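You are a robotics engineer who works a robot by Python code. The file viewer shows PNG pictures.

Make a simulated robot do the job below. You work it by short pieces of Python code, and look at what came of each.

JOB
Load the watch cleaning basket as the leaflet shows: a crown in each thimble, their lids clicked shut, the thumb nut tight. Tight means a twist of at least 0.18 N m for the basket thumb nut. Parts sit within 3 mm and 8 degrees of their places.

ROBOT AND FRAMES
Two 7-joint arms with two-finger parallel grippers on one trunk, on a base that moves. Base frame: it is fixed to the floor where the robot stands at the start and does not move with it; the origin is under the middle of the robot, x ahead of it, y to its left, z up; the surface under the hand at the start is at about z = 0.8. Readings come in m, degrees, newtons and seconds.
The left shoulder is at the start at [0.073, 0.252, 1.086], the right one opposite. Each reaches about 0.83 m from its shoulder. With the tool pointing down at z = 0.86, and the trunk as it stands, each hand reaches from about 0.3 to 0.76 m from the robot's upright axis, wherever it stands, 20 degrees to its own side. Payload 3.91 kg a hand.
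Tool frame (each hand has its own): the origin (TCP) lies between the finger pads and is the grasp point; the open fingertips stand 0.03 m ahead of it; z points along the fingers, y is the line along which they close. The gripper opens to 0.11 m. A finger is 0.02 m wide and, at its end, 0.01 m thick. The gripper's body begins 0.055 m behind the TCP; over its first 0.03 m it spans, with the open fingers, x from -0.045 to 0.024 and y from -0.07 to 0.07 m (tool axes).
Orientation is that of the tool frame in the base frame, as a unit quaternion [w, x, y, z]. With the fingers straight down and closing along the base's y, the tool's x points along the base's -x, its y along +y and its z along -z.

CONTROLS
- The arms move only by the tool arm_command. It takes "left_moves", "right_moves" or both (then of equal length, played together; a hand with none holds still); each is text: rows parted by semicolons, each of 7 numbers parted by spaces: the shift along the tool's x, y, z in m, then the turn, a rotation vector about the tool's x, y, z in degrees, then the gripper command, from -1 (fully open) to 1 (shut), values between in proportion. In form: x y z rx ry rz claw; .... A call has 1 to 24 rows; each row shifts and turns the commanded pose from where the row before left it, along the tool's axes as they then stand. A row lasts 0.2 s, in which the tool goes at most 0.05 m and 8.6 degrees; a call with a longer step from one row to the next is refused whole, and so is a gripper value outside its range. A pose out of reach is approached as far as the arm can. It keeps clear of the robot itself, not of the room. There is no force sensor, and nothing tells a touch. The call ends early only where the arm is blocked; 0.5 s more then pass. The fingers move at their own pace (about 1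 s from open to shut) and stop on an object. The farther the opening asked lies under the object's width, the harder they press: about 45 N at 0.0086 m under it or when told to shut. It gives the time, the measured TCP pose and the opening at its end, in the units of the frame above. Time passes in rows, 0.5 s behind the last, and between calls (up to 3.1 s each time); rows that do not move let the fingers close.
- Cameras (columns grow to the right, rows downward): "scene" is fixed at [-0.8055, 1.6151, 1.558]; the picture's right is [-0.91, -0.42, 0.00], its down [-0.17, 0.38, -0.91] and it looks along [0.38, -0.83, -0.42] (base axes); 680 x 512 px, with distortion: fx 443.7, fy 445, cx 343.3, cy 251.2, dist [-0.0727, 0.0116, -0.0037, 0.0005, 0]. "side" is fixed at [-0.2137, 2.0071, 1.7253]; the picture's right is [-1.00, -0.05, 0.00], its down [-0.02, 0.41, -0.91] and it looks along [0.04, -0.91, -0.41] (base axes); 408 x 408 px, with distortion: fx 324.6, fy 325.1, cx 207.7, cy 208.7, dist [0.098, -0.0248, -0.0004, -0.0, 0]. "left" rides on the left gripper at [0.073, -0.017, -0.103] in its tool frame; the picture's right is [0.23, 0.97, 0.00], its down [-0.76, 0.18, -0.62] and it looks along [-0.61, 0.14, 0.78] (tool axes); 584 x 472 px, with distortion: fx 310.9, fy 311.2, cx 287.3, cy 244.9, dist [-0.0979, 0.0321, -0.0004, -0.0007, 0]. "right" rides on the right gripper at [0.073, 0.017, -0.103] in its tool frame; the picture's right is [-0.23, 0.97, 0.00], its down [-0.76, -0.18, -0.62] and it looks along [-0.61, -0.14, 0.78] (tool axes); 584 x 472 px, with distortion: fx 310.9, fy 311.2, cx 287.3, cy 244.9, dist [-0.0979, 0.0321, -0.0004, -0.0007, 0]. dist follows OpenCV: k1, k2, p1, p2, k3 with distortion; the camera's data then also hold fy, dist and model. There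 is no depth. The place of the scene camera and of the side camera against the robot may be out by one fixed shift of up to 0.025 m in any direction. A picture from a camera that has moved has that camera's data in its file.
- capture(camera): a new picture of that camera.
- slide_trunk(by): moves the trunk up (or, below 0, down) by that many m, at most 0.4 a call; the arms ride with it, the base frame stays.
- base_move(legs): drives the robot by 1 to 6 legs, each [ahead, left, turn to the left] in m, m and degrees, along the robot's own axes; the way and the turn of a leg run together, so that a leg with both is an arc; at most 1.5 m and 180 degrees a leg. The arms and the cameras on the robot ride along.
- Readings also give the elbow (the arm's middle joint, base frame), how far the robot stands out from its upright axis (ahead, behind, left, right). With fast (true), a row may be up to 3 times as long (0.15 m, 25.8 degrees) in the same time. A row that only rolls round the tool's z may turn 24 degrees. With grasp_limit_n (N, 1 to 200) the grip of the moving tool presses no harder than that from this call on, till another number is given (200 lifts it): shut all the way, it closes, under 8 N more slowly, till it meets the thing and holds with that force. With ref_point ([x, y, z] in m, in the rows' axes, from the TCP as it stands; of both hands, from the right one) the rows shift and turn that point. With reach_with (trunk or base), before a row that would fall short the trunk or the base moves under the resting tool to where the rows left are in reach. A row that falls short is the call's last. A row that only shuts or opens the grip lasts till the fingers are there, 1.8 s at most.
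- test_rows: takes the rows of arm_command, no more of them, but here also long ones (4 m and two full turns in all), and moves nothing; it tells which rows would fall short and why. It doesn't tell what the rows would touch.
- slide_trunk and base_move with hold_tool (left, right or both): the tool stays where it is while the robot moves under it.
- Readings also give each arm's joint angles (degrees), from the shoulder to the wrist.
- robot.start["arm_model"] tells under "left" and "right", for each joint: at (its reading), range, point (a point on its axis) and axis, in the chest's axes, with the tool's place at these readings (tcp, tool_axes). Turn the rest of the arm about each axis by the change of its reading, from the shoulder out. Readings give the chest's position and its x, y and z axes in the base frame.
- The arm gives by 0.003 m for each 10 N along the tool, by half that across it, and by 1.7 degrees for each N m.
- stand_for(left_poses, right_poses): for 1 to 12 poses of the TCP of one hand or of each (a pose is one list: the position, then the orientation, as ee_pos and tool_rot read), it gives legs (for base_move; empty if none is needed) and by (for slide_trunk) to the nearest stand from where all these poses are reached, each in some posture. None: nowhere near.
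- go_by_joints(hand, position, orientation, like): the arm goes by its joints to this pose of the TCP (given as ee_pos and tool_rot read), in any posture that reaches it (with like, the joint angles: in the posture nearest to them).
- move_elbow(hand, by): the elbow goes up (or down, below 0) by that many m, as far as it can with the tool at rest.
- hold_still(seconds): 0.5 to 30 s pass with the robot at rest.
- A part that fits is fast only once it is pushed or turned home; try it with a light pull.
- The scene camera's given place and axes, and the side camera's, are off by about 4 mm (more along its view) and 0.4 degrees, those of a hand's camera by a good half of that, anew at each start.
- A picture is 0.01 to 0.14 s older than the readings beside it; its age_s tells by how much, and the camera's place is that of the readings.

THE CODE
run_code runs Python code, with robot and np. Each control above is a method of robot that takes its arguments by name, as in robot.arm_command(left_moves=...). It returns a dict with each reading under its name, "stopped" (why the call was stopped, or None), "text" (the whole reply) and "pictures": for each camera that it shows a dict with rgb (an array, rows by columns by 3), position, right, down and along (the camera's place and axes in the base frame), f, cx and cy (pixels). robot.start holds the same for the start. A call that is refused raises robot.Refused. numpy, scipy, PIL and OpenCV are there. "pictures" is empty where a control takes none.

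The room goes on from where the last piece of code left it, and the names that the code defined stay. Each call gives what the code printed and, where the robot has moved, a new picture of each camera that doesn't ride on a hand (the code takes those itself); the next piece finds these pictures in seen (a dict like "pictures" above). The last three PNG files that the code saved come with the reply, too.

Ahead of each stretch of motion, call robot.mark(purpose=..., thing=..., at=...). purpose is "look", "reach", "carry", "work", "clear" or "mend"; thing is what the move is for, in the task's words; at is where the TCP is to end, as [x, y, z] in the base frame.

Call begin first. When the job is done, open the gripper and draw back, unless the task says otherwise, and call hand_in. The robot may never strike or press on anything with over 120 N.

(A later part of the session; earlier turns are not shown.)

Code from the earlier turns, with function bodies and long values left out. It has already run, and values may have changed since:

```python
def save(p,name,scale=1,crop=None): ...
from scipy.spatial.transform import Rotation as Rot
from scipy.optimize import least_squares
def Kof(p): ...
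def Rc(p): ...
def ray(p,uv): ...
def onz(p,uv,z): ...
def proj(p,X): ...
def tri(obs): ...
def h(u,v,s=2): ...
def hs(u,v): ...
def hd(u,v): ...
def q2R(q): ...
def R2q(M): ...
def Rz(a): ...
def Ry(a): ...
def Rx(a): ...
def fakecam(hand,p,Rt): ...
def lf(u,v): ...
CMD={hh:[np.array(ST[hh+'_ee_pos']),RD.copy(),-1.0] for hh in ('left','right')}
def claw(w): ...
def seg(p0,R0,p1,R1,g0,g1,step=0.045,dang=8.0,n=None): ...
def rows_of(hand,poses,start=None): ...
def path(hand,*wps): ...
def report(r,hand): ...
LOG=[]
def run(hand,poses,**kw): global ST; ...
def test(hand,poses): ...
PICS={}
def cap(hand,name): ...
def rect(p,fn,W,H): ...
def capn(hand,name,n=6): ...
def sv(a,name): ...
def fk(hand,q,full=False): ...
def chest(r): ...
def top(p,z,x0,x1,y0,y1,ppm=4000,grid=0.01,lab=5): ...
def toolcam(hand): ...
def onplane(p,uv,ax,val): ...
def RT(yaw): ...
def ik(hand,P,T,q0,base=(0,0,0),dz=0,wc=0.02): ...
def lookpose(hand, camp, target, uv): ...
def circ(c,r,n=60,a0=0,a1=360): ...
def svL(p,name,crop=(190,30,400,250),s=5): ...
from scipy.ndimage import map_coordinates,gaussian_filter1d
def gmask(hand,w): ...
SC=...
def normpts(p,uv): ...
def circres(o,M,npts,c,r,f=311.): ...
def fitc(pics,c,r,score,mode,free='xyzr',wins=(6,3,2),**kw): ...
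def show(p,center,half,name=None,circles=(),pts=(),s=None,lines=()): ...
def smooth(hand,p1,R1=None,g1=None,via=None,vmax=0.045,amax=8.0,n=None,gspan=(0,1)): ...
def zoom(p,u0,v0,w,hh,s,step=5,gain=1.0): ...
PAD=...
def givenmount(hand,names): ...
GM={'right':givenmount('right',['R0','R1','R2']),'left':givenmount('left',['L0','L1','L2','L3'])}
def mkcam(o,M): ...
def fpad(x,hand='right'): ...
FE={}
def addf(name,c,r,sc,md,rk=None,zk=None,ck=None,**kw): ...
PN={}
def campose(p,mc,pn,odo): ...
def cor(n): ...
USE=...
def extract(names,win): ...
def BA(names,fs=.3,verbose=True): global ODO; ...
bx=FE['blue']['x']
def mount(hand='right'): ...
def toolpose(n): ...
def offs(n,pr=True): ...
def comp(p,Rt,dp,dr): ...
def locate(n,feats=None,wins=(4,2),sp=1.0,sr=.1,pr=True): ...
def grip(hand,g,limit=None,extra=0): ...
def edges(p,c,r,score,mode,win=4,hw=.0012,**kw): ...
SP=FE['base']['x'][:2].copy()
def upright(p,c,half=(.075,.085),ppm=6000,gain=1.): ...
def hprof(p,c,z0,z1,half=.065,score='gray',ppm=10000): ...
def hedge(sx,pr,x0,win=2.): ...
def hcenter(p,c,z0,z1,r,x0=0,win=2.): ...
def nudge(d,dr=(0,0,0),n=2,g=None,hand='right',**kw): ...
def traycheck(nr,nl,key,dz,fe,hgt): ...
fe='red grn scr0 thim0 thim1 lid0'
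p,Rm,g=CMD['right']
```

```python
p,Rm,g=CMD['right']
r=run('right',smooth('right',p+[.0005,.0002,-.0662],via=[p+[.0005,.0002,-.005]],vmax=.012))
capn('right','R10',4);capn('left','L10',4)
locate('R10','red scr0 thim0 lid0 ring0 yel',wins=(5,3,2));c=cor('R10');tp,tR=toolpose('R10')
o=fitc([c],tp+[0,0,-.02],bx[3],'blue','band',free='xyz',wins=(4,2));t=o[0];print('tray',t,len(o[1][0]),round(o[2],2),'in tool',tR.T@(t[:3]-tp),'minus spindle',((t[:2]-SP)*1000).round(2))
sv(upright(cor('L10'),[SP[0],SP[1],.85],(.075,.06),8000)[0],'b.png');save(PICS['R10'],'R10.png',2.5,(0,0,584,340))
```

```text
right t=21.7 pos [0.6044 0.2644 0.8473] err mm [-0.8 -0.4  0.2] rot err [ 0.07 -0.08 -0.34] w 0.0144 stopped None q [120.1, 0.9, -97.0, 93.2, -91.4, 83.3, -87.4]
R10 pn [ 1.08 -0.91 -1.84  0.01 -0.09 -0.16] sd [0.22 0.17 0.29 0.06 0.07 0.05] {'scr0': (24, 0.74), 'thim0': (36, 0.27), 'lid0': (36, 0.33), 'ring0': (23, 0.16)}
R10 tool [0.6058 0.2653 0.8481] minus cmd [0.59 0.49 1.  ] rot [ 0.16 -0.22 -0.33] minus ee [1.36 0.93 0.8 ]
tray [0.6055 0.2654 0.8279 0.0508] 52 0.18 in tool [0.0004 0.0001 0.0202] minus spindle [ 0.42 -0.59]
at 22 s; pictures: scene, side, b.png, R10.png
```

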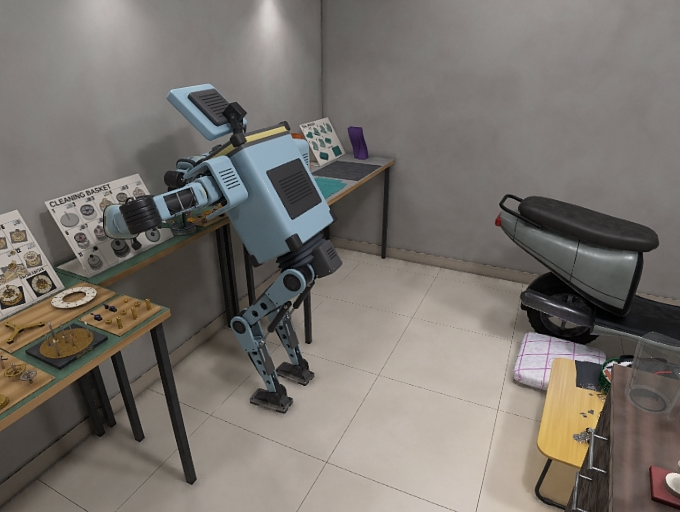

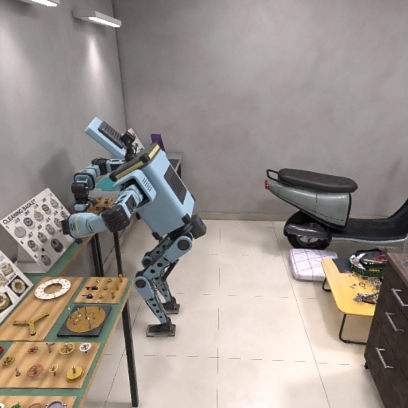

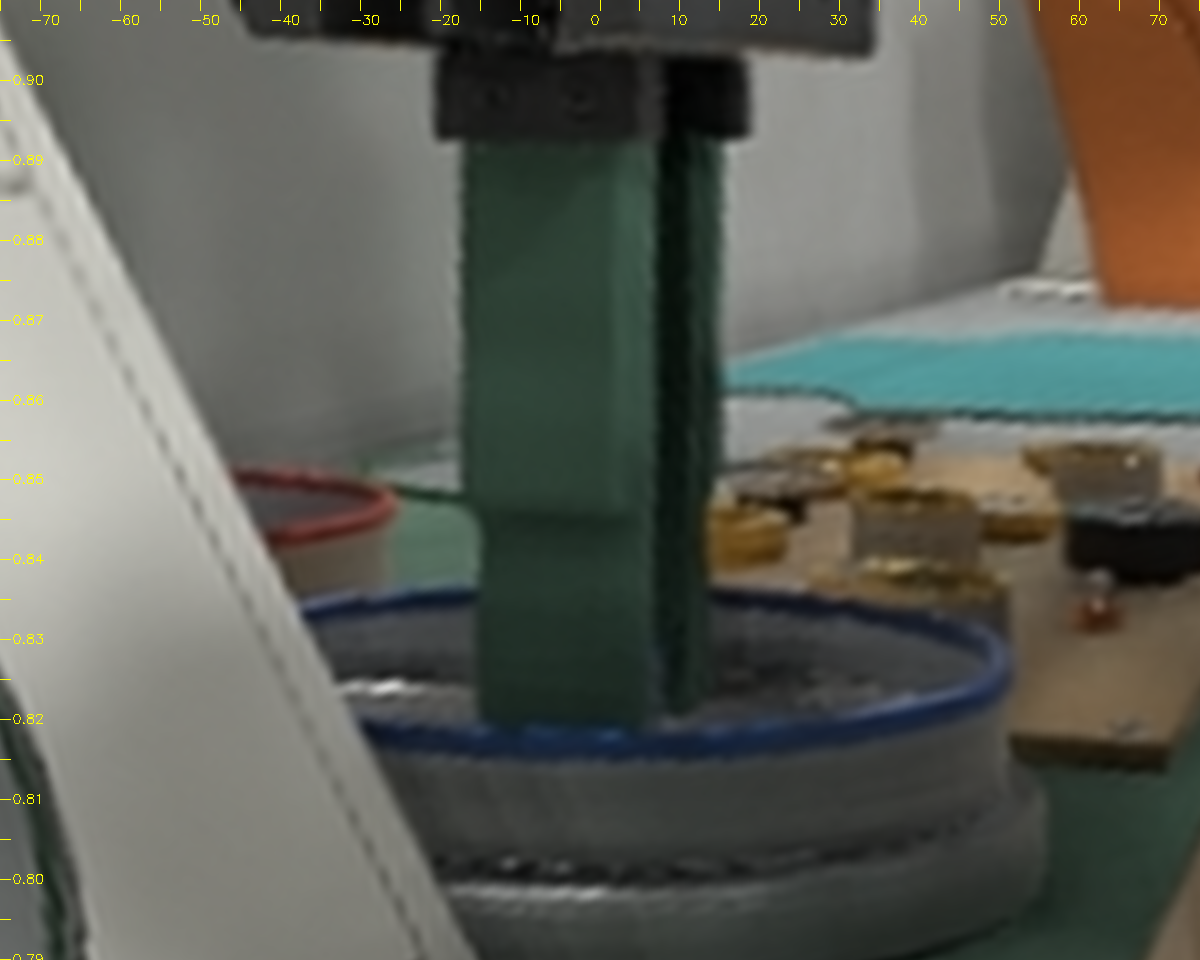

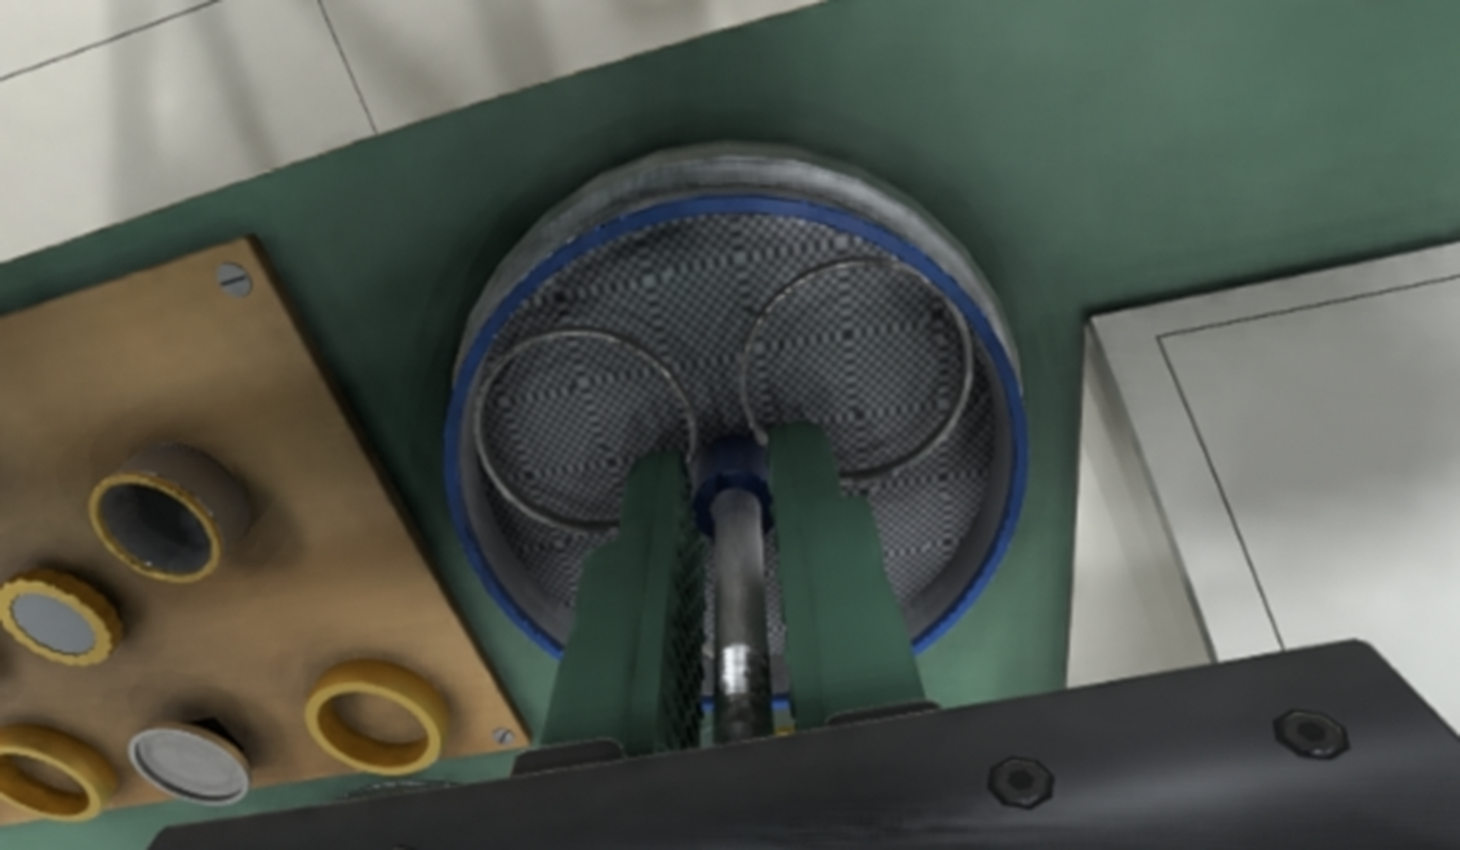

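```python
def smooth(hand,p1,R1=None,g1=None,via=None,vmax=0.045,amax=8.3,n=None,gspan=(0,1),rspan=(0,1),tail=(.06,.2,.45,.75),head=(.4,.8),start=None):
    p0,R0,g0=start or CMD[hand];R1=R0 if R1 is None else R1;g1=g0 if g1 is None else g1
    C=[p0]+[np.array(v,float) for v in (via or [])]+[np.array(p1,float)]
    def bez(t):
        Q=[c.copy() for c in C]
        while len(Q)>1: Q=[a+(b-a)*t for a,b in zip(Q[:-1],Q[1:])]
        return Q[0]
    T=np.linspace(0,1,201);B=np.array([bez(t) for t in T]);sl=np.r_[0,np.cumsum(np.linalg.norm(np.diff(B,axis=0),axis=1))]
    rv=Rot.from_matrix(R0.T@R1).as_rotvec(degrees=True);ang=np.linalg.norm(rv)
    fr=lambda s,sp:np.clip((s-sp[0])/(sp[1]-sp[0]),0,1)
    for m in range(n or 1,80):
        w=np.ones(m)
        for i,v in enumerate(head[:m]): w[i]=min(w[i],v)
        for i,v in enumerate(tail[:m]): w[m-1-i]=min(w[m-1-i],v)
        s=np.cumsum(w)/w.sum()
        if (w.max()/w.sum())*sl[-1]<=vmax and np.diff(np.r_[0,fr(s,rspan)]).max()*ang<=amax: break
    return [(bez(np.interp(si*sl[-1],sl,T) if sl[-1]>1e-9 else si),R0@Rot.from_rotvec(rv*fr(si,rspan),degrees=True).as_matrix(),g0+(g1-g0)*fr(si,gspan)) for si in s]
BIAS=np.array([.001,.0005,0]);RB=np.array([.15,-.05,-.2])
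def aim(p,yaw=0): return comp(p,RT(yaw),BIAS,RB)
def clearance(P,what=(0.6055,0.2655),top=.885,rad=.05):
    print('min tip height near spindle',min([p[2]-.03-top for p,_,_ in P if np.hypot(p[0]-what[0],p[1]-what[1])<rad and np.hypot(p[0]-P[0][0][0],p[1]-P[0][0][1])>.006] or [9]).__round__(4))
rg=FE['ring0']['x'];ph,Rh=aim([rg[0]-.004,rg[1],0.862])
robot.mark(purpose='clear',thing='blue tray',at=[0.605,0.265,0.92])
p,Rm,g=CMD['right'];go=claw(.034)
r=run('right',[(p,Rm,go)]+[(p+[0,0,dz],Rm,go) for dz in(.012,.04)][:0])
P=path('right',dict(p=p+[0,0,.015],n=1),dict(p=p+[0,0,.05],n=1))
P+=smooth('right',ph,Rh,claw(.048),via=[p+[0,0,.11],[ph[0],ph[1]+.01,.96]],start=P[-1],head=(.8,),vmax=.04)
print([q[0].round(3) for q in P]);clearance(P)
robot.mark(purpose='reach',thing='first brass ring',at=[round(ph[0],4),round(ph[1],4),0.839])
r=run('right',P)
capn('right','R11',4);capn('left','L11',4);save(PICS['R11'],'R11.png',2.5,(0,0,584,340));sv(upright(cor('L11'),[SP[0],SP[1],.85],(.075,.06),8000)[0],'b.png')
```

```text
right t=22.2 pos [0.6043 0.2645 0.8472] err mm [-0.9 -0.3  0.1] rot err [ 0.07 -0.08 -0.34] w 0.0345 stopped None q [120.1, 0.9, -97.0, 93.2, -91.4, 83.3, -87.4]
[array([0.605, 0.265, 0.862]), array([0.605, 0.265, 0.897]), array([0.609, 0.257, 0.923]), array([0.622, 0.229, 0.939]), array([0.636, 0.197, 0.933]), array([0.646, 0.173, 0.91 ]), array([0.65 , 0.162, 0.887]), array([0.651, 0.158, 0.871]), array([0.651, 0.157, 0.864]), array([0.651, 0.157, 0.862])]
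min tip height near spindle 0.0083
right t=24.5 pos [0.6517 0.1581 0.8624] err mm [0.6 1.1 0.4] rot err [-0.08  0.18 -0.31] w 0.0476 stopped None q [120.1, 18.3, -95.3, 100.1, -91.3, 84.9, -98.0]
at 25 s; pictures: scene, side, R11.png, b.png
```

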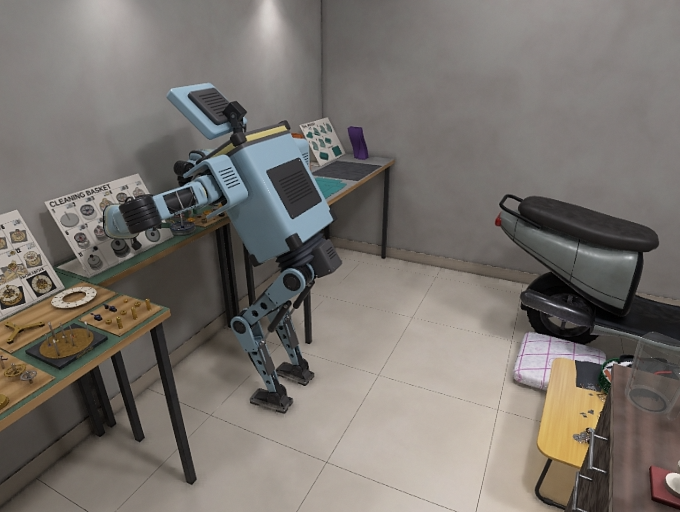

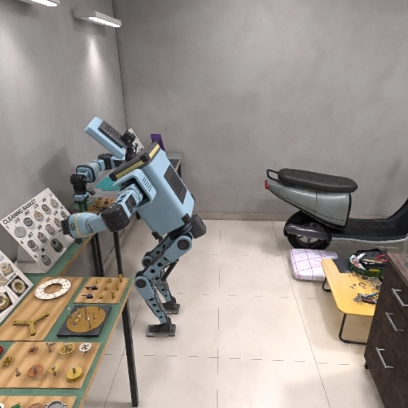

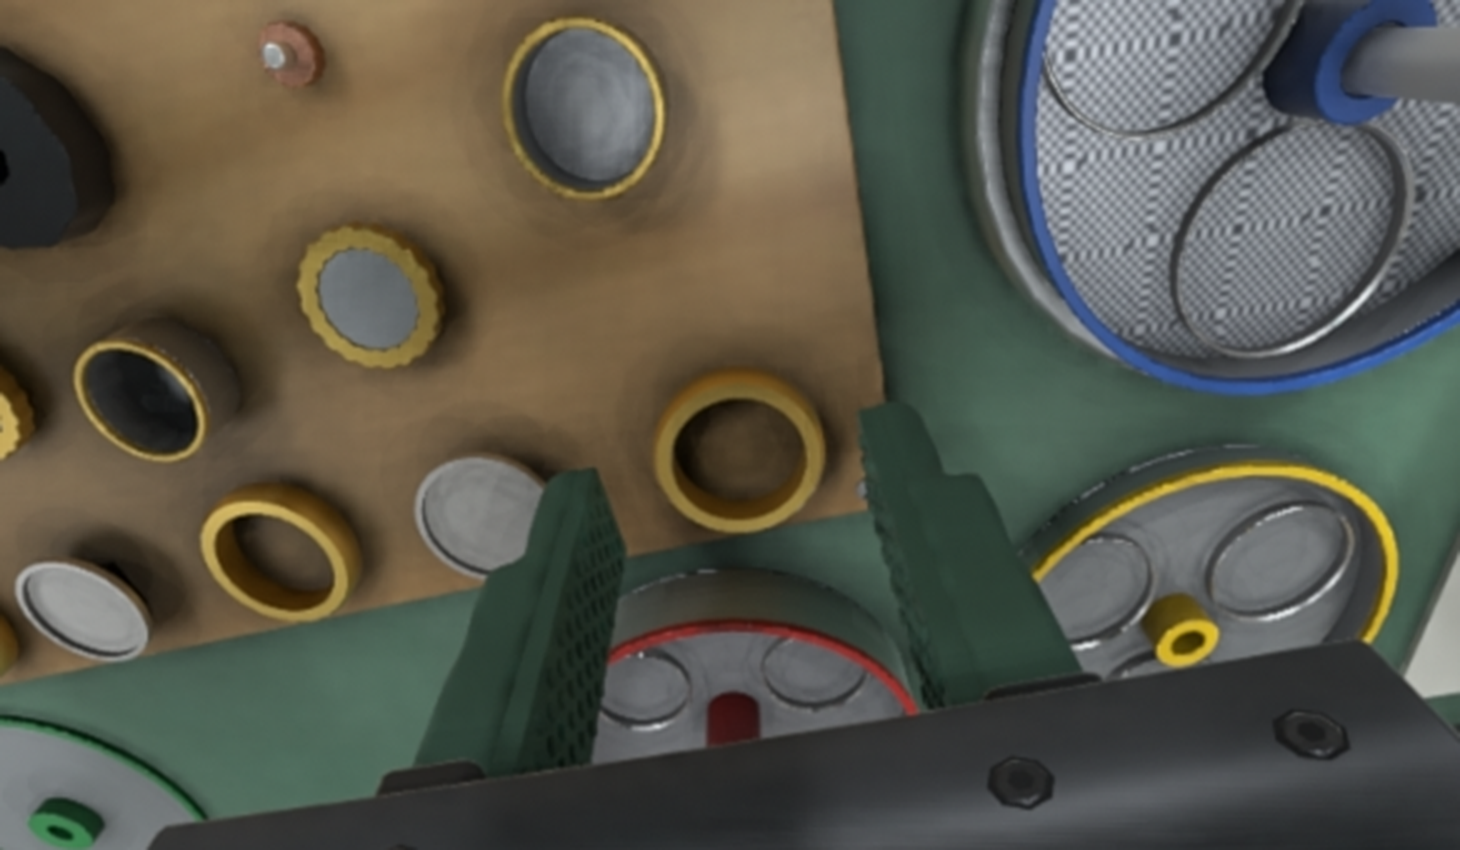

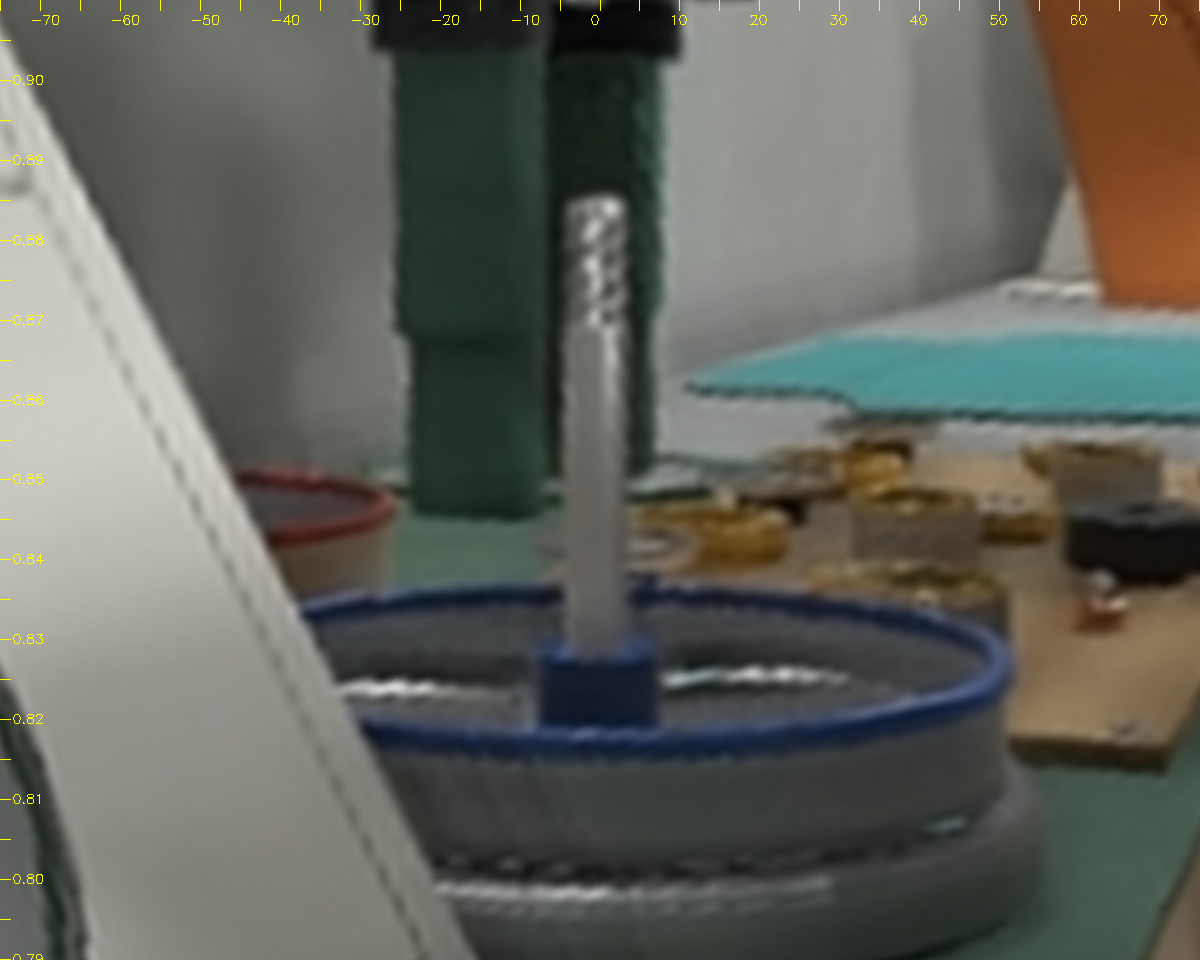

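```python
ns=['R0','R1','R2','R3','R6','R7','R8','R9','R10','R11']
ts=np.array([(Rc(PICS[n])@GM['right'][1].T).T@(PICS[n]['position']-PICS[n]['ee']) for n in ns]);print(ts.mean(0),ts.std(0))
TG={'right':(ts.mean(0)+np.array([.073,.017,-.103]))/2,'left':np.array([.073,-.017,-.103])}
def fuse(p):
    if 'position0' not in p and p.get('hand') in TG:
        p['position0']=p['position'].copy();Rt=Rc(p)@GM[p['hand']][1].T
        p['position']=.4*p['position0']+.6*(p['ee']+Rt@TG[p['hand']])-Rt@(TG[p['hand']]-GM[p['hand']][0])
for n in PICS:
    if 'hand' in PICS[n]:
        old=PICS[n]['position'].copy();fuse(PICS[n])
        if n in PN: PN[n][:3]+=(old-PICS[n]['position'])*1000
_cap=cap
def cap(hand,name):
    p=_cap(hand,name);p['name']=name;fuse(p);return p
for i in range(3):
    FE['ring%d'%i].update(sc='G',md='in');FE['ring%d'%i]['x'][3]=.0141
    FE['thim%d'%i].update(sc='yel',md='band');FE['thim%d'%i]['kw']=dict(n=36,hw=.0008)
    FE['disc%d'%i].update(sc='B',md='out')
FE['grn'].update(sc='cg',md='in');FE['grn']['x'][2:]=[.8025,.0495]
addf('blueS',[.6055,.2657,.8275],.0508,'blue','band',rk='rim')
addf('redhub',[.7418,.137,.824],.0043,'max','in',rk='bore',ck='red',n=24)
addf('grnhub',[.744,-.110,.8085],.0043,'max','in',rk='bore',ck='grn',n=24)
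addf('yelhub',[.7337,.2611,.813],.0043,'max','in',rk='bore',ck='yel',n=24)
USE['R11']='blueS red yel grn thim0 thim1 lid0 ring0 ring1 yelhub'.split()
USE['R10']='blueS scr0 scr1 thim0 lid0 ring0'.split()
for n in('R6','R7','R8','R9'): USE[n]='red grn scr0 thim0 thim1 lid0 ring1'.split()
USE['R2']='blue red grn ring1 ring2 redhub grnhub'.split();USE['R3']='blue red grn grnhub'.split()
for n in('L0','R0b','R1'): USE[n]=[k for k in USE[n] if not k.startswith('disc')]
locate('R11',wins=(6,3))
NM=['L0','R0b','R1','R2','L1','R3','R6','R7','R8','R9','R10','R11']
extract(NM,3);BA(NM,.5,False);extract(NM,2);BA(NM)
for n in NM[1:]:
    if n[0]=='R': offs(n)
```

```text
[ 0.0723  0.0166 -0.1022] [0.0007 0.001  0.0009]
R11 pn [ 0.67  1.09  0.14 -0.31  0.07 -0.04] sd [0.09 0.05 0.06 0.01 0.03 0.01] {'blueS': (27, 0.56), 'red': (14, 0.3), 'yel': (31, 0.21), 'grn': (12, 0.26), 'thim0': (36, 0.3), 'thim1': (36, 0.24), 'lid0': (36, 0.8), 'ring0': (36, 0.53), 'ring1': (36, 0.82)}
R11 tool [0.6517 0.1581 0.8623] minus cmd [0.63 1.13 0.28] rot [-0.26  0.15 -0.38] minus ee [ 0.04 -0.   -0.12]
('mc', 'right') [-0.23 -1.88  1.12  0.25 -0.11  0.11] +- [0.24 0.13 0.38 0.03 0.05 0.06]
('mc', 'left') [ 1.75 -0.25 -0.55 -0.14  0.01 -0.15] +- [0.91 0.91 0.74 0.07 0.09 0.09]
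odo [-0.43 -0.05  0.04] +- [0.79 0.81 0.07]
pad [9.7  1.07] +- [0.07 0.13]
('pn', 'L0') [ 0.02  0.33  0.22  0.01 -0.04  0.01] +- [0.52 0.5  0.53 0.06 0.07 0.06]
('xy', 'blue') [743.09  15.63] +- [0.41 0.32]
('z', 'blue') [815.41] +- [0.51]
('r', 'rim') [50.7] +- [0.07]
('xy', 'red') [741.08 137.18] +- [0.38 0.26]
('z', 'red') [824.05] +- [0.5]
('xy', 'yel') [733.03 261.05] +- [0.4  0.28]
('z', 'yel') [812.51] +- [0.52]
('xy', 'grn') [ 743.54 -109.91] +- [0.48 0.44]
('z', 'grn') [801.1] +- [0.54]
('r', 'grn') [49.12] +- [0.08]
('xy', 'base') [604.66 265.82] +- [0.38 0.34]
('z', 'base') [811.54] +- [0.67]
('r', 'base') [54.87] +- [0.1]
('xy', 'scr0') [548.91 184.44] +- [0.31 0.25]
('z', 'scr') [805.31] +- [0.51]
('r', 'scr') [2.99] +- [0.02]
('xy', 'scr1') [673.43 184.41] +- [0.37 0.26]
('xy', 'ring0') [655.92 157.63] +- [0.33 0.23]
('z', 'ring') [813.95] +- [0.5]
('r', 'ring') [14.27] +- [0.02]
('xy', 'ring2') [656.28 -70.48] +- [0.41 0.38]
('xy', 'thim0') [586.38 147.62] +- [0.31 0.24]
('z', 'thim') [819.51] +- [0.5]
('r', 'thim') [12.26] +- [0.02]
('xy', 'thim2') [586.98 -57.15] +- [0.39 0.37]
('xy', 'lid0') [606.18  95.72] +- [0.32 0.26]
('z', 'lid') [812.41] +- [0.51]
('r', 'lid') [9.55] +- [0.02]
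('xy', 'lid1') [601.97  -5.36] +- [0.37 0.33]
('xy', 'lid2') [ 604.61 -124.15] +- [0.44 0.44]
('pn', 'R0b') [ 0.01  0.02  0.5   0.07 -0.04 -0.01] +- [0.55 0.56 0.45 0.05 0.05 0.07]
('xy', 'scr2') [ 549.3  -153.62] +- [0.46 0.47]
('xy', 'scr3') [ 673.87 -153.61] +- [0.5  0.48]
('pn', 'R1') [-0.07  0.86  0.43 -0.    0.04  0.01] +- [0.38 0.38 0.33 0.04 0.05 0.03]
('xy', 'ring1') [656.17  43.43] +- [0.35 0.28]
('xy', 'thim1') [611.19  43.32] +- [0.34 0.29]
('pn', 'R2') [-0.6  -0.13  0.38  0.1   0.04 -0.04] +- [0.31 0.3  0.24 0.04 0.06 0.04]
('z', 'redhub') [824.89] +- [0.5]
('r', 'bore') [4.26] +- [0.03]
('z', 'grnhub') [808.04] +- [0.53]
('pn', 'L1') [-0.08 -0.35 -0.23  0.    0.04  0.01] +- [0.53 0.51 0.54 0.06 0.07 0.06]
('pn', 'R3') [ 0.62 -0.25 -0.49  0.12 -0.05 -0.06] +- [0.31 0.3  0.27 0.04 0.06 0.04]
('pn', 'R6') [ 0.49 -0.29  0.19 -0.04 -0.02 -0.01] +- [0.29 0.26 0.27 0.04 0.05 0.03]
('pn', 'R7') [-0.08 -0.75 -0.27 -0.07 -0.02  0.07] +- [0.28 0.26 0.26 0.04 0.05 0.03]
('pn', 'R8') [ 0.03 -0.11 -0.19 -0.06 -0.01 -0.05] +- [0.29 0.26 0.26 0.04 0.05 0.03]
('pn', 'R9') [-0.62  0.22  0.03 -0.02  0.02 -0.02] +- [0.28 0.26 0.26 0.04 0.05 0.03]
('pn', 'R10') [ 0.24  0.09 -0.19 -0.03  0.03  0.07] +- [0.27 0.26 0.25 0.05 0.06 0.04]
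('xy', 'blueS') [604.53 265.15] +- [0.32 0.25]
('z', 'blueS') [827.57] +- [0.5]
('pn', 'R11') [ 0.04  0.37 -0.37 -0.1  -0.01  0.03] +- [0.23 0.21 0.23 0.03 0.05 0.03]
{'L0:scr0': (24, 0.17), 'L0:scr1': (24, 0.26), 'L0:lid1': (36, 0.17), 'R0b:scr0': (24, 0.17), 'R0b:ring0': (34, 0.28), 'R0b:ring2': (36, 0.17), 'R0b:lid2': (36, 0.38), 'R1:scr1': (24, 0.17), 'R1:scr3': (24, 0.2), 'R1:thim0': (36, 0.18), 'R1:thim1': (32, 0.15), 'R1:thim2': (36, 0.21), 'R1:lid2': (36, 0.17), 'R2:redhub': (24, 0.15), 'R3:blue': (47, 0.16), 'R3:red': (28, 0.28), 'R3:grn': (57, 0.19), 'R10:scr0': (24, 0.19), 'R11:red': (14, 0.17), 'R11:lid0': (36, 0.29), 'R11:ring0': (36, 0.17)}
R0b tool [ 0.3943 -0.1788  1.1246] minus cmd [-0.03 -0.46 -0.16] rot [ 0.15 -0.01 -0.11] minus ee [-0.13 -0.16 -0.06]
R1 tool [0.5747 0.0105 1.1248] minus cmd [0.3  0.59 0.34] rot [ 0.1  -0.   -0.07] minus ee [0.3  0.59 0.34]
R2 tool [0.7359 0.0168 0.8902] minus cmd [ 0.92 -1.23  0.22] rot [ 0.4  -0.06 -0.06] minus ee [-0.28 -0.23 -0.28]
R3 tool [0.7438 0.0172 0.8356] minus cmd [ 1.54  0.6  -0.3 ] rot [ 0.05 -0.02 -0.15] minus ee [ 0.71 -0.81 -0.46]
R6 tool [0.604  0.2688 0.93  ] minus cmd [-0.07  2.83 -0.  ] rot [ 0.23 -0.11 -0.14] minus ee [ 1.1   0.28 -0.  ]
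R7 tool [0.6057 0.2636 0.9221] minus cmd [0.48 1.   0.12] rot [ 0.06 -0.16 -0.19] minus ee [ 0.2  -0.95  0.02]
R8 tool [0.6058 0.2658 0.9217] minus cmd [0.75 1.1  0.36] rot [ 0.07 -0.15 -0.15] minus ee [-0.08 -0.45 -0.44]
R9 tool [0.6047 0.2654 0.9124] minus cmd [ 0.04  0.71 -0.85] rot [ 0.09 -0.11 -0.17] minus ee [-0.59  0.16 -0.35]
R10 tool [0.605  0.2651 0.8477] minus cmd [-0.21  0.29  0.58] rot [ 0.12 -0.09 -0.11] minus ee [0.56 0.74 0.38]
R11 tool [0.6513 0.1578 0.8618] minus cmd [ 0.16  0.87 -0.18] rot [-0.05  0.07 -0.31] minus ee [-0.43 -0.26 -0.58]
at 25 s; pictures: none, as the robot has not moved
```

```python
for n in('L4','L10','L11'):
    locate(n,'red blue thim0' if n=='L4' else 'red blueS thim0',wins=(3,2),sp=.6,sr=.05,pr=False);print(PN[n].round(2))
def boxlines(tp,tR,x0,x1,y0,y1,z0,z1):
    V=lambda *a:tp+tR@np.array(a)
    return [[V(x0,y0,z),V(x1,y0,z),V(x1,y1,z),V(x0,y1,z),V(x0,y0,z)] for z in(z0,z1)]+[[V(x,y,z0),V(x,y,z1)] for x in(x0,x1) for y in(y0,y1)]
ims=[]
for nl,nr in(('L4','R2'),('L10','R10'),('L11','R11')):
    tp,tR=toolpose(nr);w=PICS[nr]['w']
    ls=boxlines(tp,tR,-.03,.024,-.06,.06,-.078,-.105)+boxlines(tp,tR,-.0097,.0097,w/2+.001,w/2+.008,.03,.0)
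    ims.append(show(cor(nl),tp+[0,0,.045],100 if nl!='L4' else 60,lines=ls,s=3 if nl!='L4' else 5)[::-1,::-1])
sv(np.hstack(ims),'a.png')
tp,tR=toolpose('R11');w=PICS['R11']['w']
sv(show(cor('L11'),tp+[0,0,-.03],20,lines=[[tp+tR@np.array([x,s_*(w/2+o),.03]) for x,o in((-.0097,.001),(.0097,.001),(.0097,.008),(-.0097,.008),(-.0097,.001))] for s_ in(-1,1)])[::-1,::-1],'b.png')
```

```text
[-0.2  -0.02 -0.25 -0.01 -0.   -0.01]
[-0.3  -0.09  0.13  0.03  0.04 -0.01]
[-0.35  0.09 -0.05  0.01  0.01 -0.  ]
at 25 s; pictures: a.png, b.png
```

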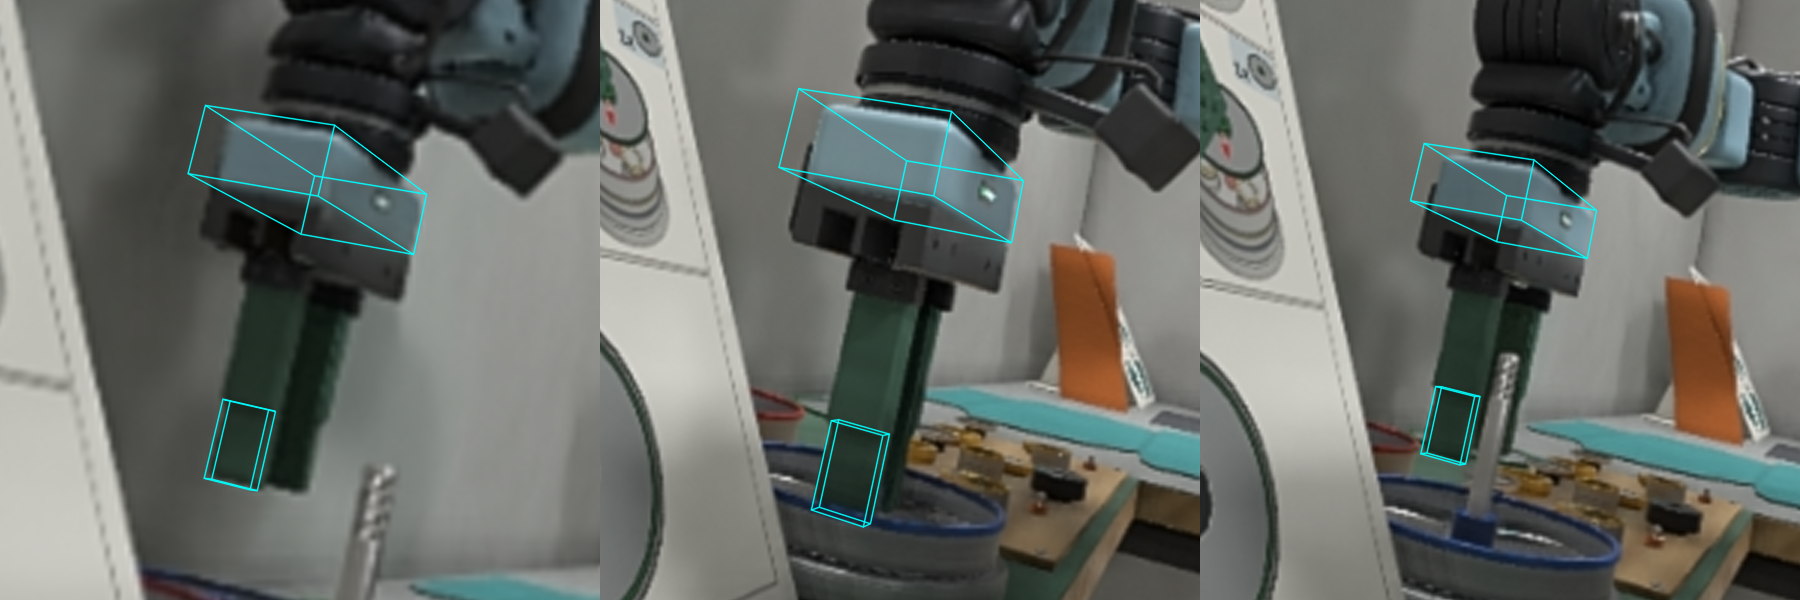

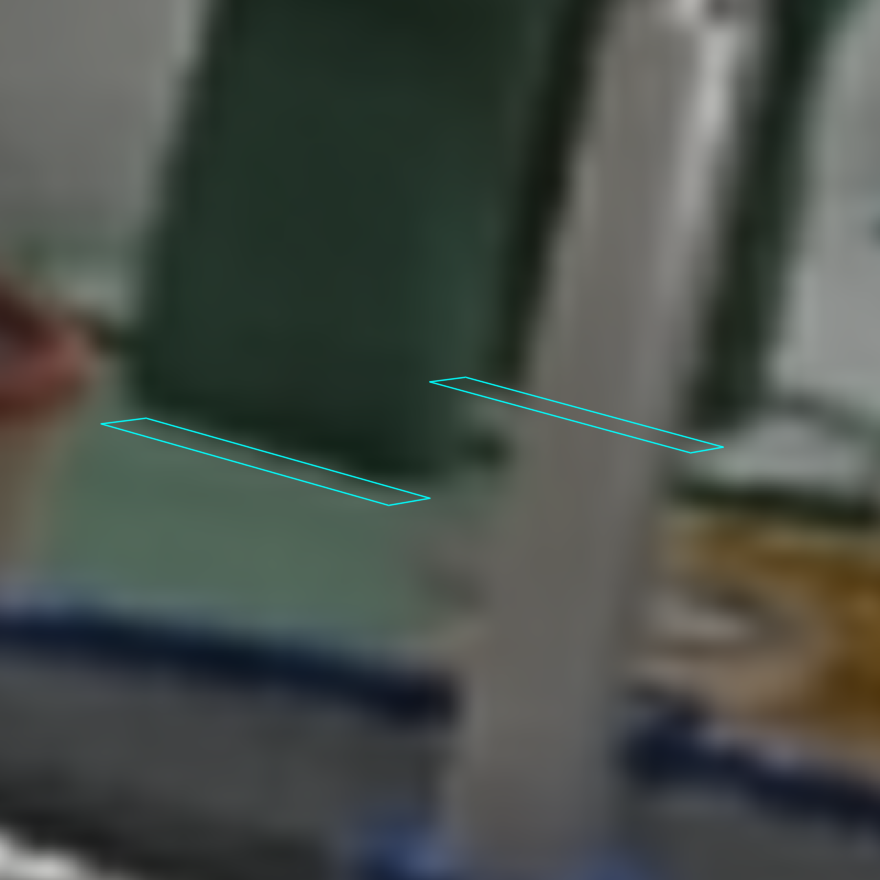

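```python
for nr,nl in(('R6','L6'),('R7','L7'),('R8','L8'),('R9','L9')):
    tp,tR=toolpose(nr);addf('bh'+nr,tp+tR@np.array([.0004,.0001,.0202]),.0507,'blue','band',rk='rim');USE[nr]=[k for k in USE[nr] if not k.startswith('bh')]+['bh'+nr]
cl=cor('L11')
print('spindle',[hcenter(cl,FE['blueS']['x'][:2],*z,3.7,-.5) for z in((.835,.84),(.87,.88))])
for nr,nl in(('R6','L6'),('R7','L7'),('R8','L8'),('R9','L9')):
    locate(nr,pr=False);c=cor(nr);o=fitc([c],FE['bh'+nr]['x'][:3],.0507,'blue','band',free='xyz',wins=(3,2));t=o[0]
    cl=cor(nl);print(nr,t,'side centre',hcenter(cl,t[:2],t[2]-.012,t[2]-.003,51),'spindle',hcenter(cl,[.6046,.2656],.856,.866,3.7))
    sx,pr,e=hprof(cl,t[:2],0,1)
    zz=np.linspace(t[2]-.008,t[2]+.008,161);vals=[]
    for off in(-.0495,.0495):
        X=np.array([np.r_[t[:2]+e[:2]*off,z] for z in zz]);uv=proj(cl,X);b=map_coordinates(SC['blue'](cl['rgb']),[uv[:,1],uv[:,0]],order=3);b=np.clip(b-b.max()/2,0,None);vals.append(((b*zz).sum()/b.sum()-t[2])*1000)
    print('   rim z seen from the side minus right camera',np.round(vals,2))
sv(np.hstack([zoom(PICS['R4'],225,160,110,50,10,gain=1.8)]),'a.png');sv(zoom(PICS['R11'],205,150,170,85,8,gain=1.6),'b.png');sv(zoom(PICS['L11'],280,105,40,45,22,gain=1.5),'c.png')
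```

```text
spindle [(np.float64(-0.7), np.float64(3.3), np.float32(2.27), np.float32(1.41)), (np.float64(-0.05), np.float64(3.75), np.float32(4.69), np.float32(7.74))]
R6 [0.6036 0.269  0.9099 0.0507] side centre (np.float64(0.35), np.float64(50.85), np.float32(2.0), np.float32(1.2)) spindle (np.float64(0.15), np.float64(3.75), np.float32(2.69), np.float32(7.04))
   rim z seen from the side minus right camera [1.11 0.31]
R7 [0.6054 0.2637 0.902  0.0507] side centre (np.float64(0.65), np.float64(50.95), np.float32(1.98), np.float32(1.42)) spindle (np.float64(0.1), np.float64(3.8), np.float32(3.16), np.float32(7.35))
   rim z seen from the side minus right camera [ 0.64 -0.19]
R8 [0.6055 0.2658 0.9016 0.0507] side centre (np.float64(0.5), np.float64(50.9), np.float32(1.93), np.float32(1.31)) spindle (np.float64(0.05), np.float64(3.75), np.float32(2.6), np.float32(6.85))
   rim z seen from the side minus right camera [ 0.66 -0.4 ]
R9 [0.6044 0.2654 0.8924 0.0507] side centre (np.float64(0.45), np.float64(50.95), np.float32(2.08), np.float32(1.01)) spindle (np.float64(0.0), np.float64(3.8), np.float32(4.2), np.float32(7.5))
   rim z seen from the side minus right camera [ 0.2  -0.97]
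at 25 s; pictures: a.png, b.png, c.png
```

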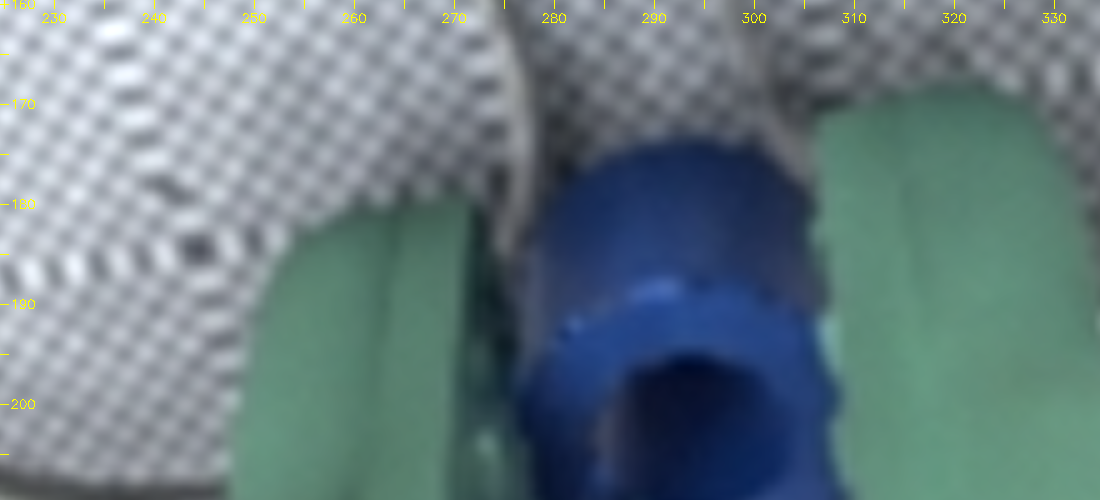

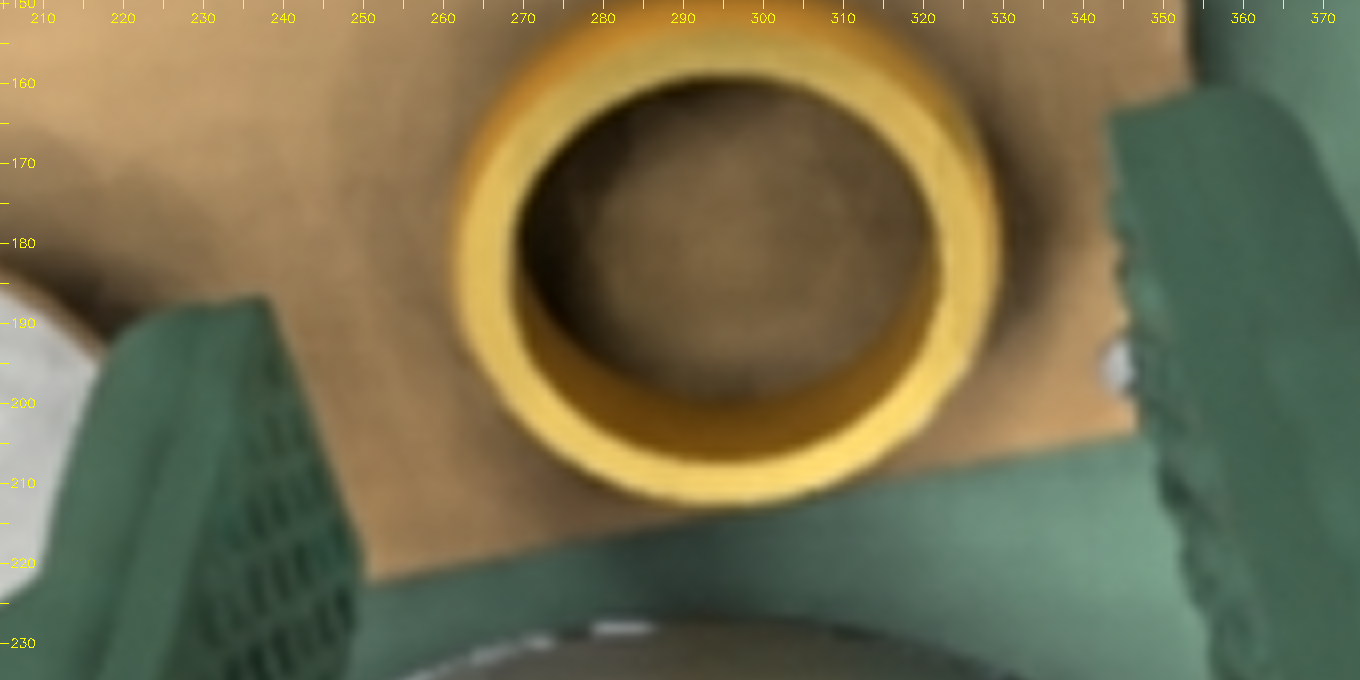

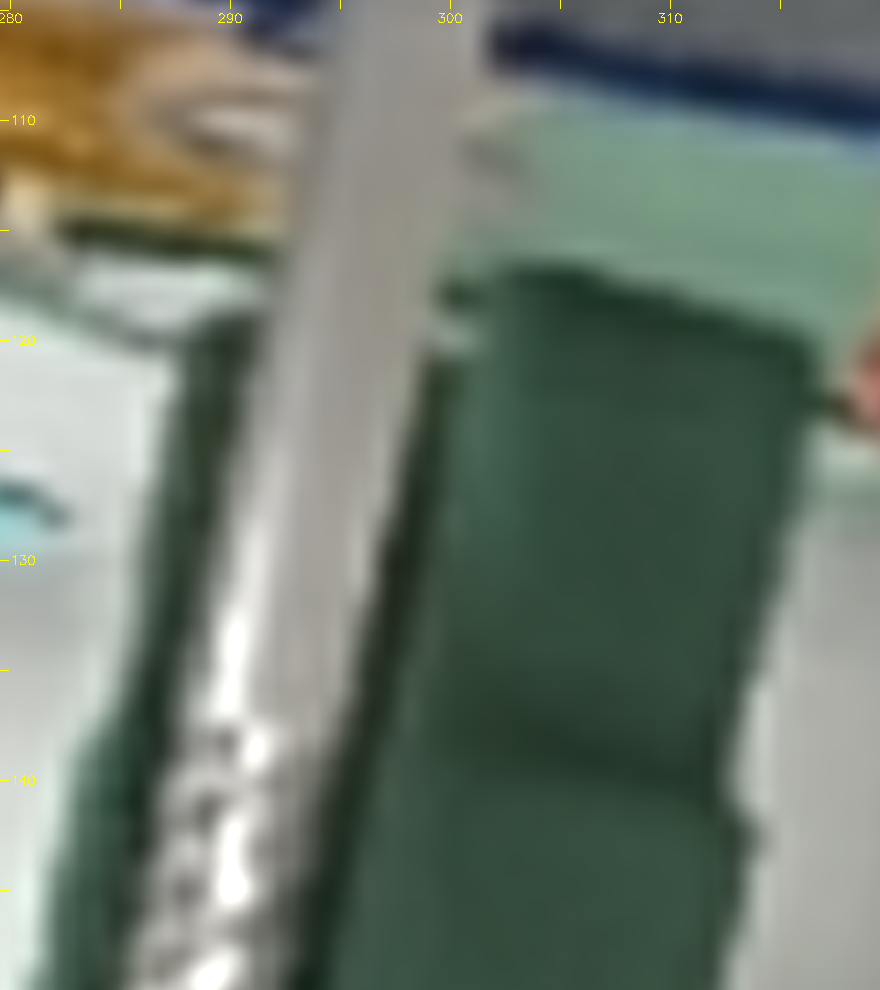

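```python
extra=[((271.3,179.2),1,-1,.0145),((306.3,171.0),1,1,.0145),((238.0,186.5),1,-1,.0476),((250.6,220),-1,-1,.0476),((343.0,163.6),1,1,.0476)]
cam_t=mkcam(*mount())
def ff(x,obs): return np.concatenate([proj(cam_t,[x[0]/1000+sx*x[3]/1000,x[1]/1000+sy*(w/2+x[4]/1000),x[2]/1000])[0]-uv for uv,sx,sy,w in obs])
for obs in(PAD['right']+extra,[o for o in PAD['right']+extra if o[3]<.1]):
    s_=least_squares(ff,[0,0,30,9.7,1],args=(obs,));print(s_.x.round(2),s_.fun.round(1))
TIP=0.0292
def pickdown(n,xy,ztip,yaw,force,g=None,vmax=.012,what=''):
    dp,dr=offs(n,False);p,Rg=comp([xy[0],xy[1],ztip+TIP],RT(yaw),dp,dr*.5+RB*.5);p0=CMD['right'][0]
    P=smooth('right',p,Rg,g,via=[[p[0],p[1],p0[2]-.25*(p0[2]-p[2])]],vmax=vmax,tail=(.15,.5),head=(.6,))
    P+=[(p,Rg,P[-1][2]),(p,Rg,1.0)][1:]
    robot.mark(purpose='reach',thing=what,at=p.round(4).tolist())
    return run('right',P,grasp_limit_n=force)
def inhand(n,c_tool,r,sc,md,free='xyz',wins=(4,2),**kw):
    c=cor(n);tp,tR=toolpose(n);o=fitc([c],tp+tR@np.array(c_tool),r,sc,md,free=free,wins=wins,**kw)
    v=tR.T@(o[0][:3]-tp);print(n,'part',o[0],'pts',len(o[1][0]),'rms',round(o[2],2),'in tool mm',(v*1000).round(2));return o[0],v,o[1]
o=fitc([cor('R11')],rg[:3],.0178,'R','out',free='zr',wins=(3,2),a0=-70,a1=70);print('ring outer',o[0])
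rg=FE['ring0']['x'];print(rg)
r=pickdown('R11',[rg[0]-.004,rg[1]],0.8085,0,15,what='first brass ring')
capn('right','R12',3);locate('R12','blueS red yel thim0 thim1 lid0 ring1');inhand('R12',[-.004,0,.0238],.01427,'G','in',n=36)
save(PICS['R12'],'R12.png',2.5,(0,0,584,340))
```

```text
[ 0.08  0.04 29.78  9.72  0.96] [ 0.2 -0.1  0.1 -0.  -0.1  0.3 -0.1 -0.1  0.4  0.1  0.1 -0.1 -0.   0.2  0.3 -0.4  0.3  0.4 -0.4 -0.3 -0.6 -0.3 -0.1  0.2]
[-0.55 -0.06 30.82  9.88  1.1 ] [ 0.2 -0.2  0.2  0.2 -0.1  0.2  0.2 -0.4  0.5  0.3 -0.3 -0.3 -0.4 -0.1 -0.2  0.2]
ring outer [0.6561 0.1575 0.8128 0.0181]
[0.6559 0.1576 0.814  0.0143]
right t=26.5 pos [0.652  0.1562 0.8372] err mm [ 0.2 -0.6 -0.7] rot err [-0.18  0.12  0.09] w 0.0353 stopped None q [117.9, 18.2, -96.8, 99.5, -93.8, 83.1, -98.6]
R12 pn [-0.28  0.79  0.56 -0.07  0.14  0.04] sd [0.1  0.06 0.06 0.02 0.04 0.01] {'blueS': (23, 0.08), 'yel': (20, 0.15), 'thim0': (34, 0.11), 'thim1': (26, 0.19), 'lid0': (36, 0.33), 'ring1': (36, 0.11)}
R12 tool [0.6518 0.1568 0.8374] minus cmd [ 0.04  0.08 -0.51] rot [-0.12  0.21  0.09] minus ee [-0.19  0.64  0.18]
Traceback (most recent call last):
  File "code35", line 20, in <module>
    capn('right','R12',3);locate('R12','blueS red yel thim0 thim1 lid0 ring1');inhand('R12',[-.004,0,.0238],.01427,'G','in',n=36)
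                                                                               ~~~~~~^^^^^^^^^^^^^^^^^^^^^^^^^^^^^^^^^^^^^^^^^^^^
TypeError: inhand() got multiple values for argument 'n'
at 27 s; pictures: scene, side
```

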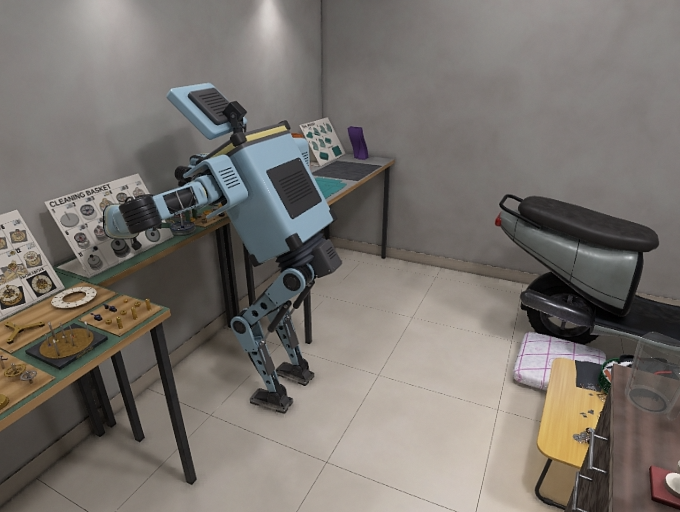

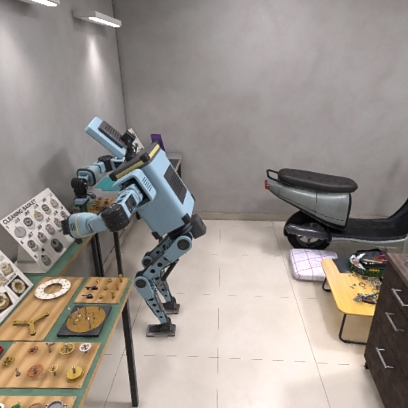

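```python
def inhand(nm,c_tool,r,sc,md,free='xyz',wins=(4,2),**kw):
    c=cor(nm);tp,tR=toolpose(nm);o=fitc([c],tp+tR@np.array(c_tool),r,sc,md,free=free,wins=wins,**kw)
    v=tR.T@(o[0][:3]-tp);print(nm,'part',o[0],'pts',len(o[1][0]),'rms',round(o[2],2),'in tool mm',(v*1000).round(2));return o[0],v,o[1]
x,vin,_=inhand('R12',[-.004,0,.0238],.01427,'G','in',n=36)
def seatfit(nm,c0,angs,z,rs,rr=.0288,free='xy',sc='dark',md='ridge',**kw):
    out=[]
    for a in angs:
        try:
            o=fitc([cor(nm)],[c0[0]+rr*np.cos(np.radians(a)),c0[1]+rr*np.sin(np.radians(a)),z],rs,sc,md,free=free,wins=(5,3,2),**kw);d=o[0][:2]-c0[:2]
            print(nm,'seat',a,o[0],'r %.1f ang %.1f'%(np.hypot(*d)*1000,np.degrees(np.arctan2(d[1],d[0]))%360),len(o[1][0]),round(o[2],2));out.append(o[0])
        except Exception as e: print(e)
    return out
bS=FE['blueS']['x']
s1=seatfit('R10',bS,(120,240),.8145,.02);s2=seatfit('R11',bS,(0,),.8145,.02);s3=seatfit('R12',bS,(0,),.8145,.02)
show(cor('R10'),(290,170),130,'a.png',circles=s1);show(cor('R11'),(500,90),84,'b.png',circles=s2)
```

```text
R12 part [0.6557 0.1569 0.8145 0.0143] pts 29 rms 0.09 in tool mm [-4.01  0.15 22.86]
R10 seat 120 [0.5903 0.2893 0.8145 0.02  ] r 28.1 ang 120.6 51 0.74
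R10 seat 240 [0.5907 0.2408 0.8145 0.02  ] r 28.0 ang 240.3 48 0.77
R11 seat 0 [0.6338 0.2651 0.8145 0.02  ] r 29.2 ang 359.9 66 0.51
R12 seat 0 [0.6339 0.2652 0.8145 0.02  ] r 29.4 ang 0.1 41 0.9
at 27 s; pictures: a.png, b.png
```

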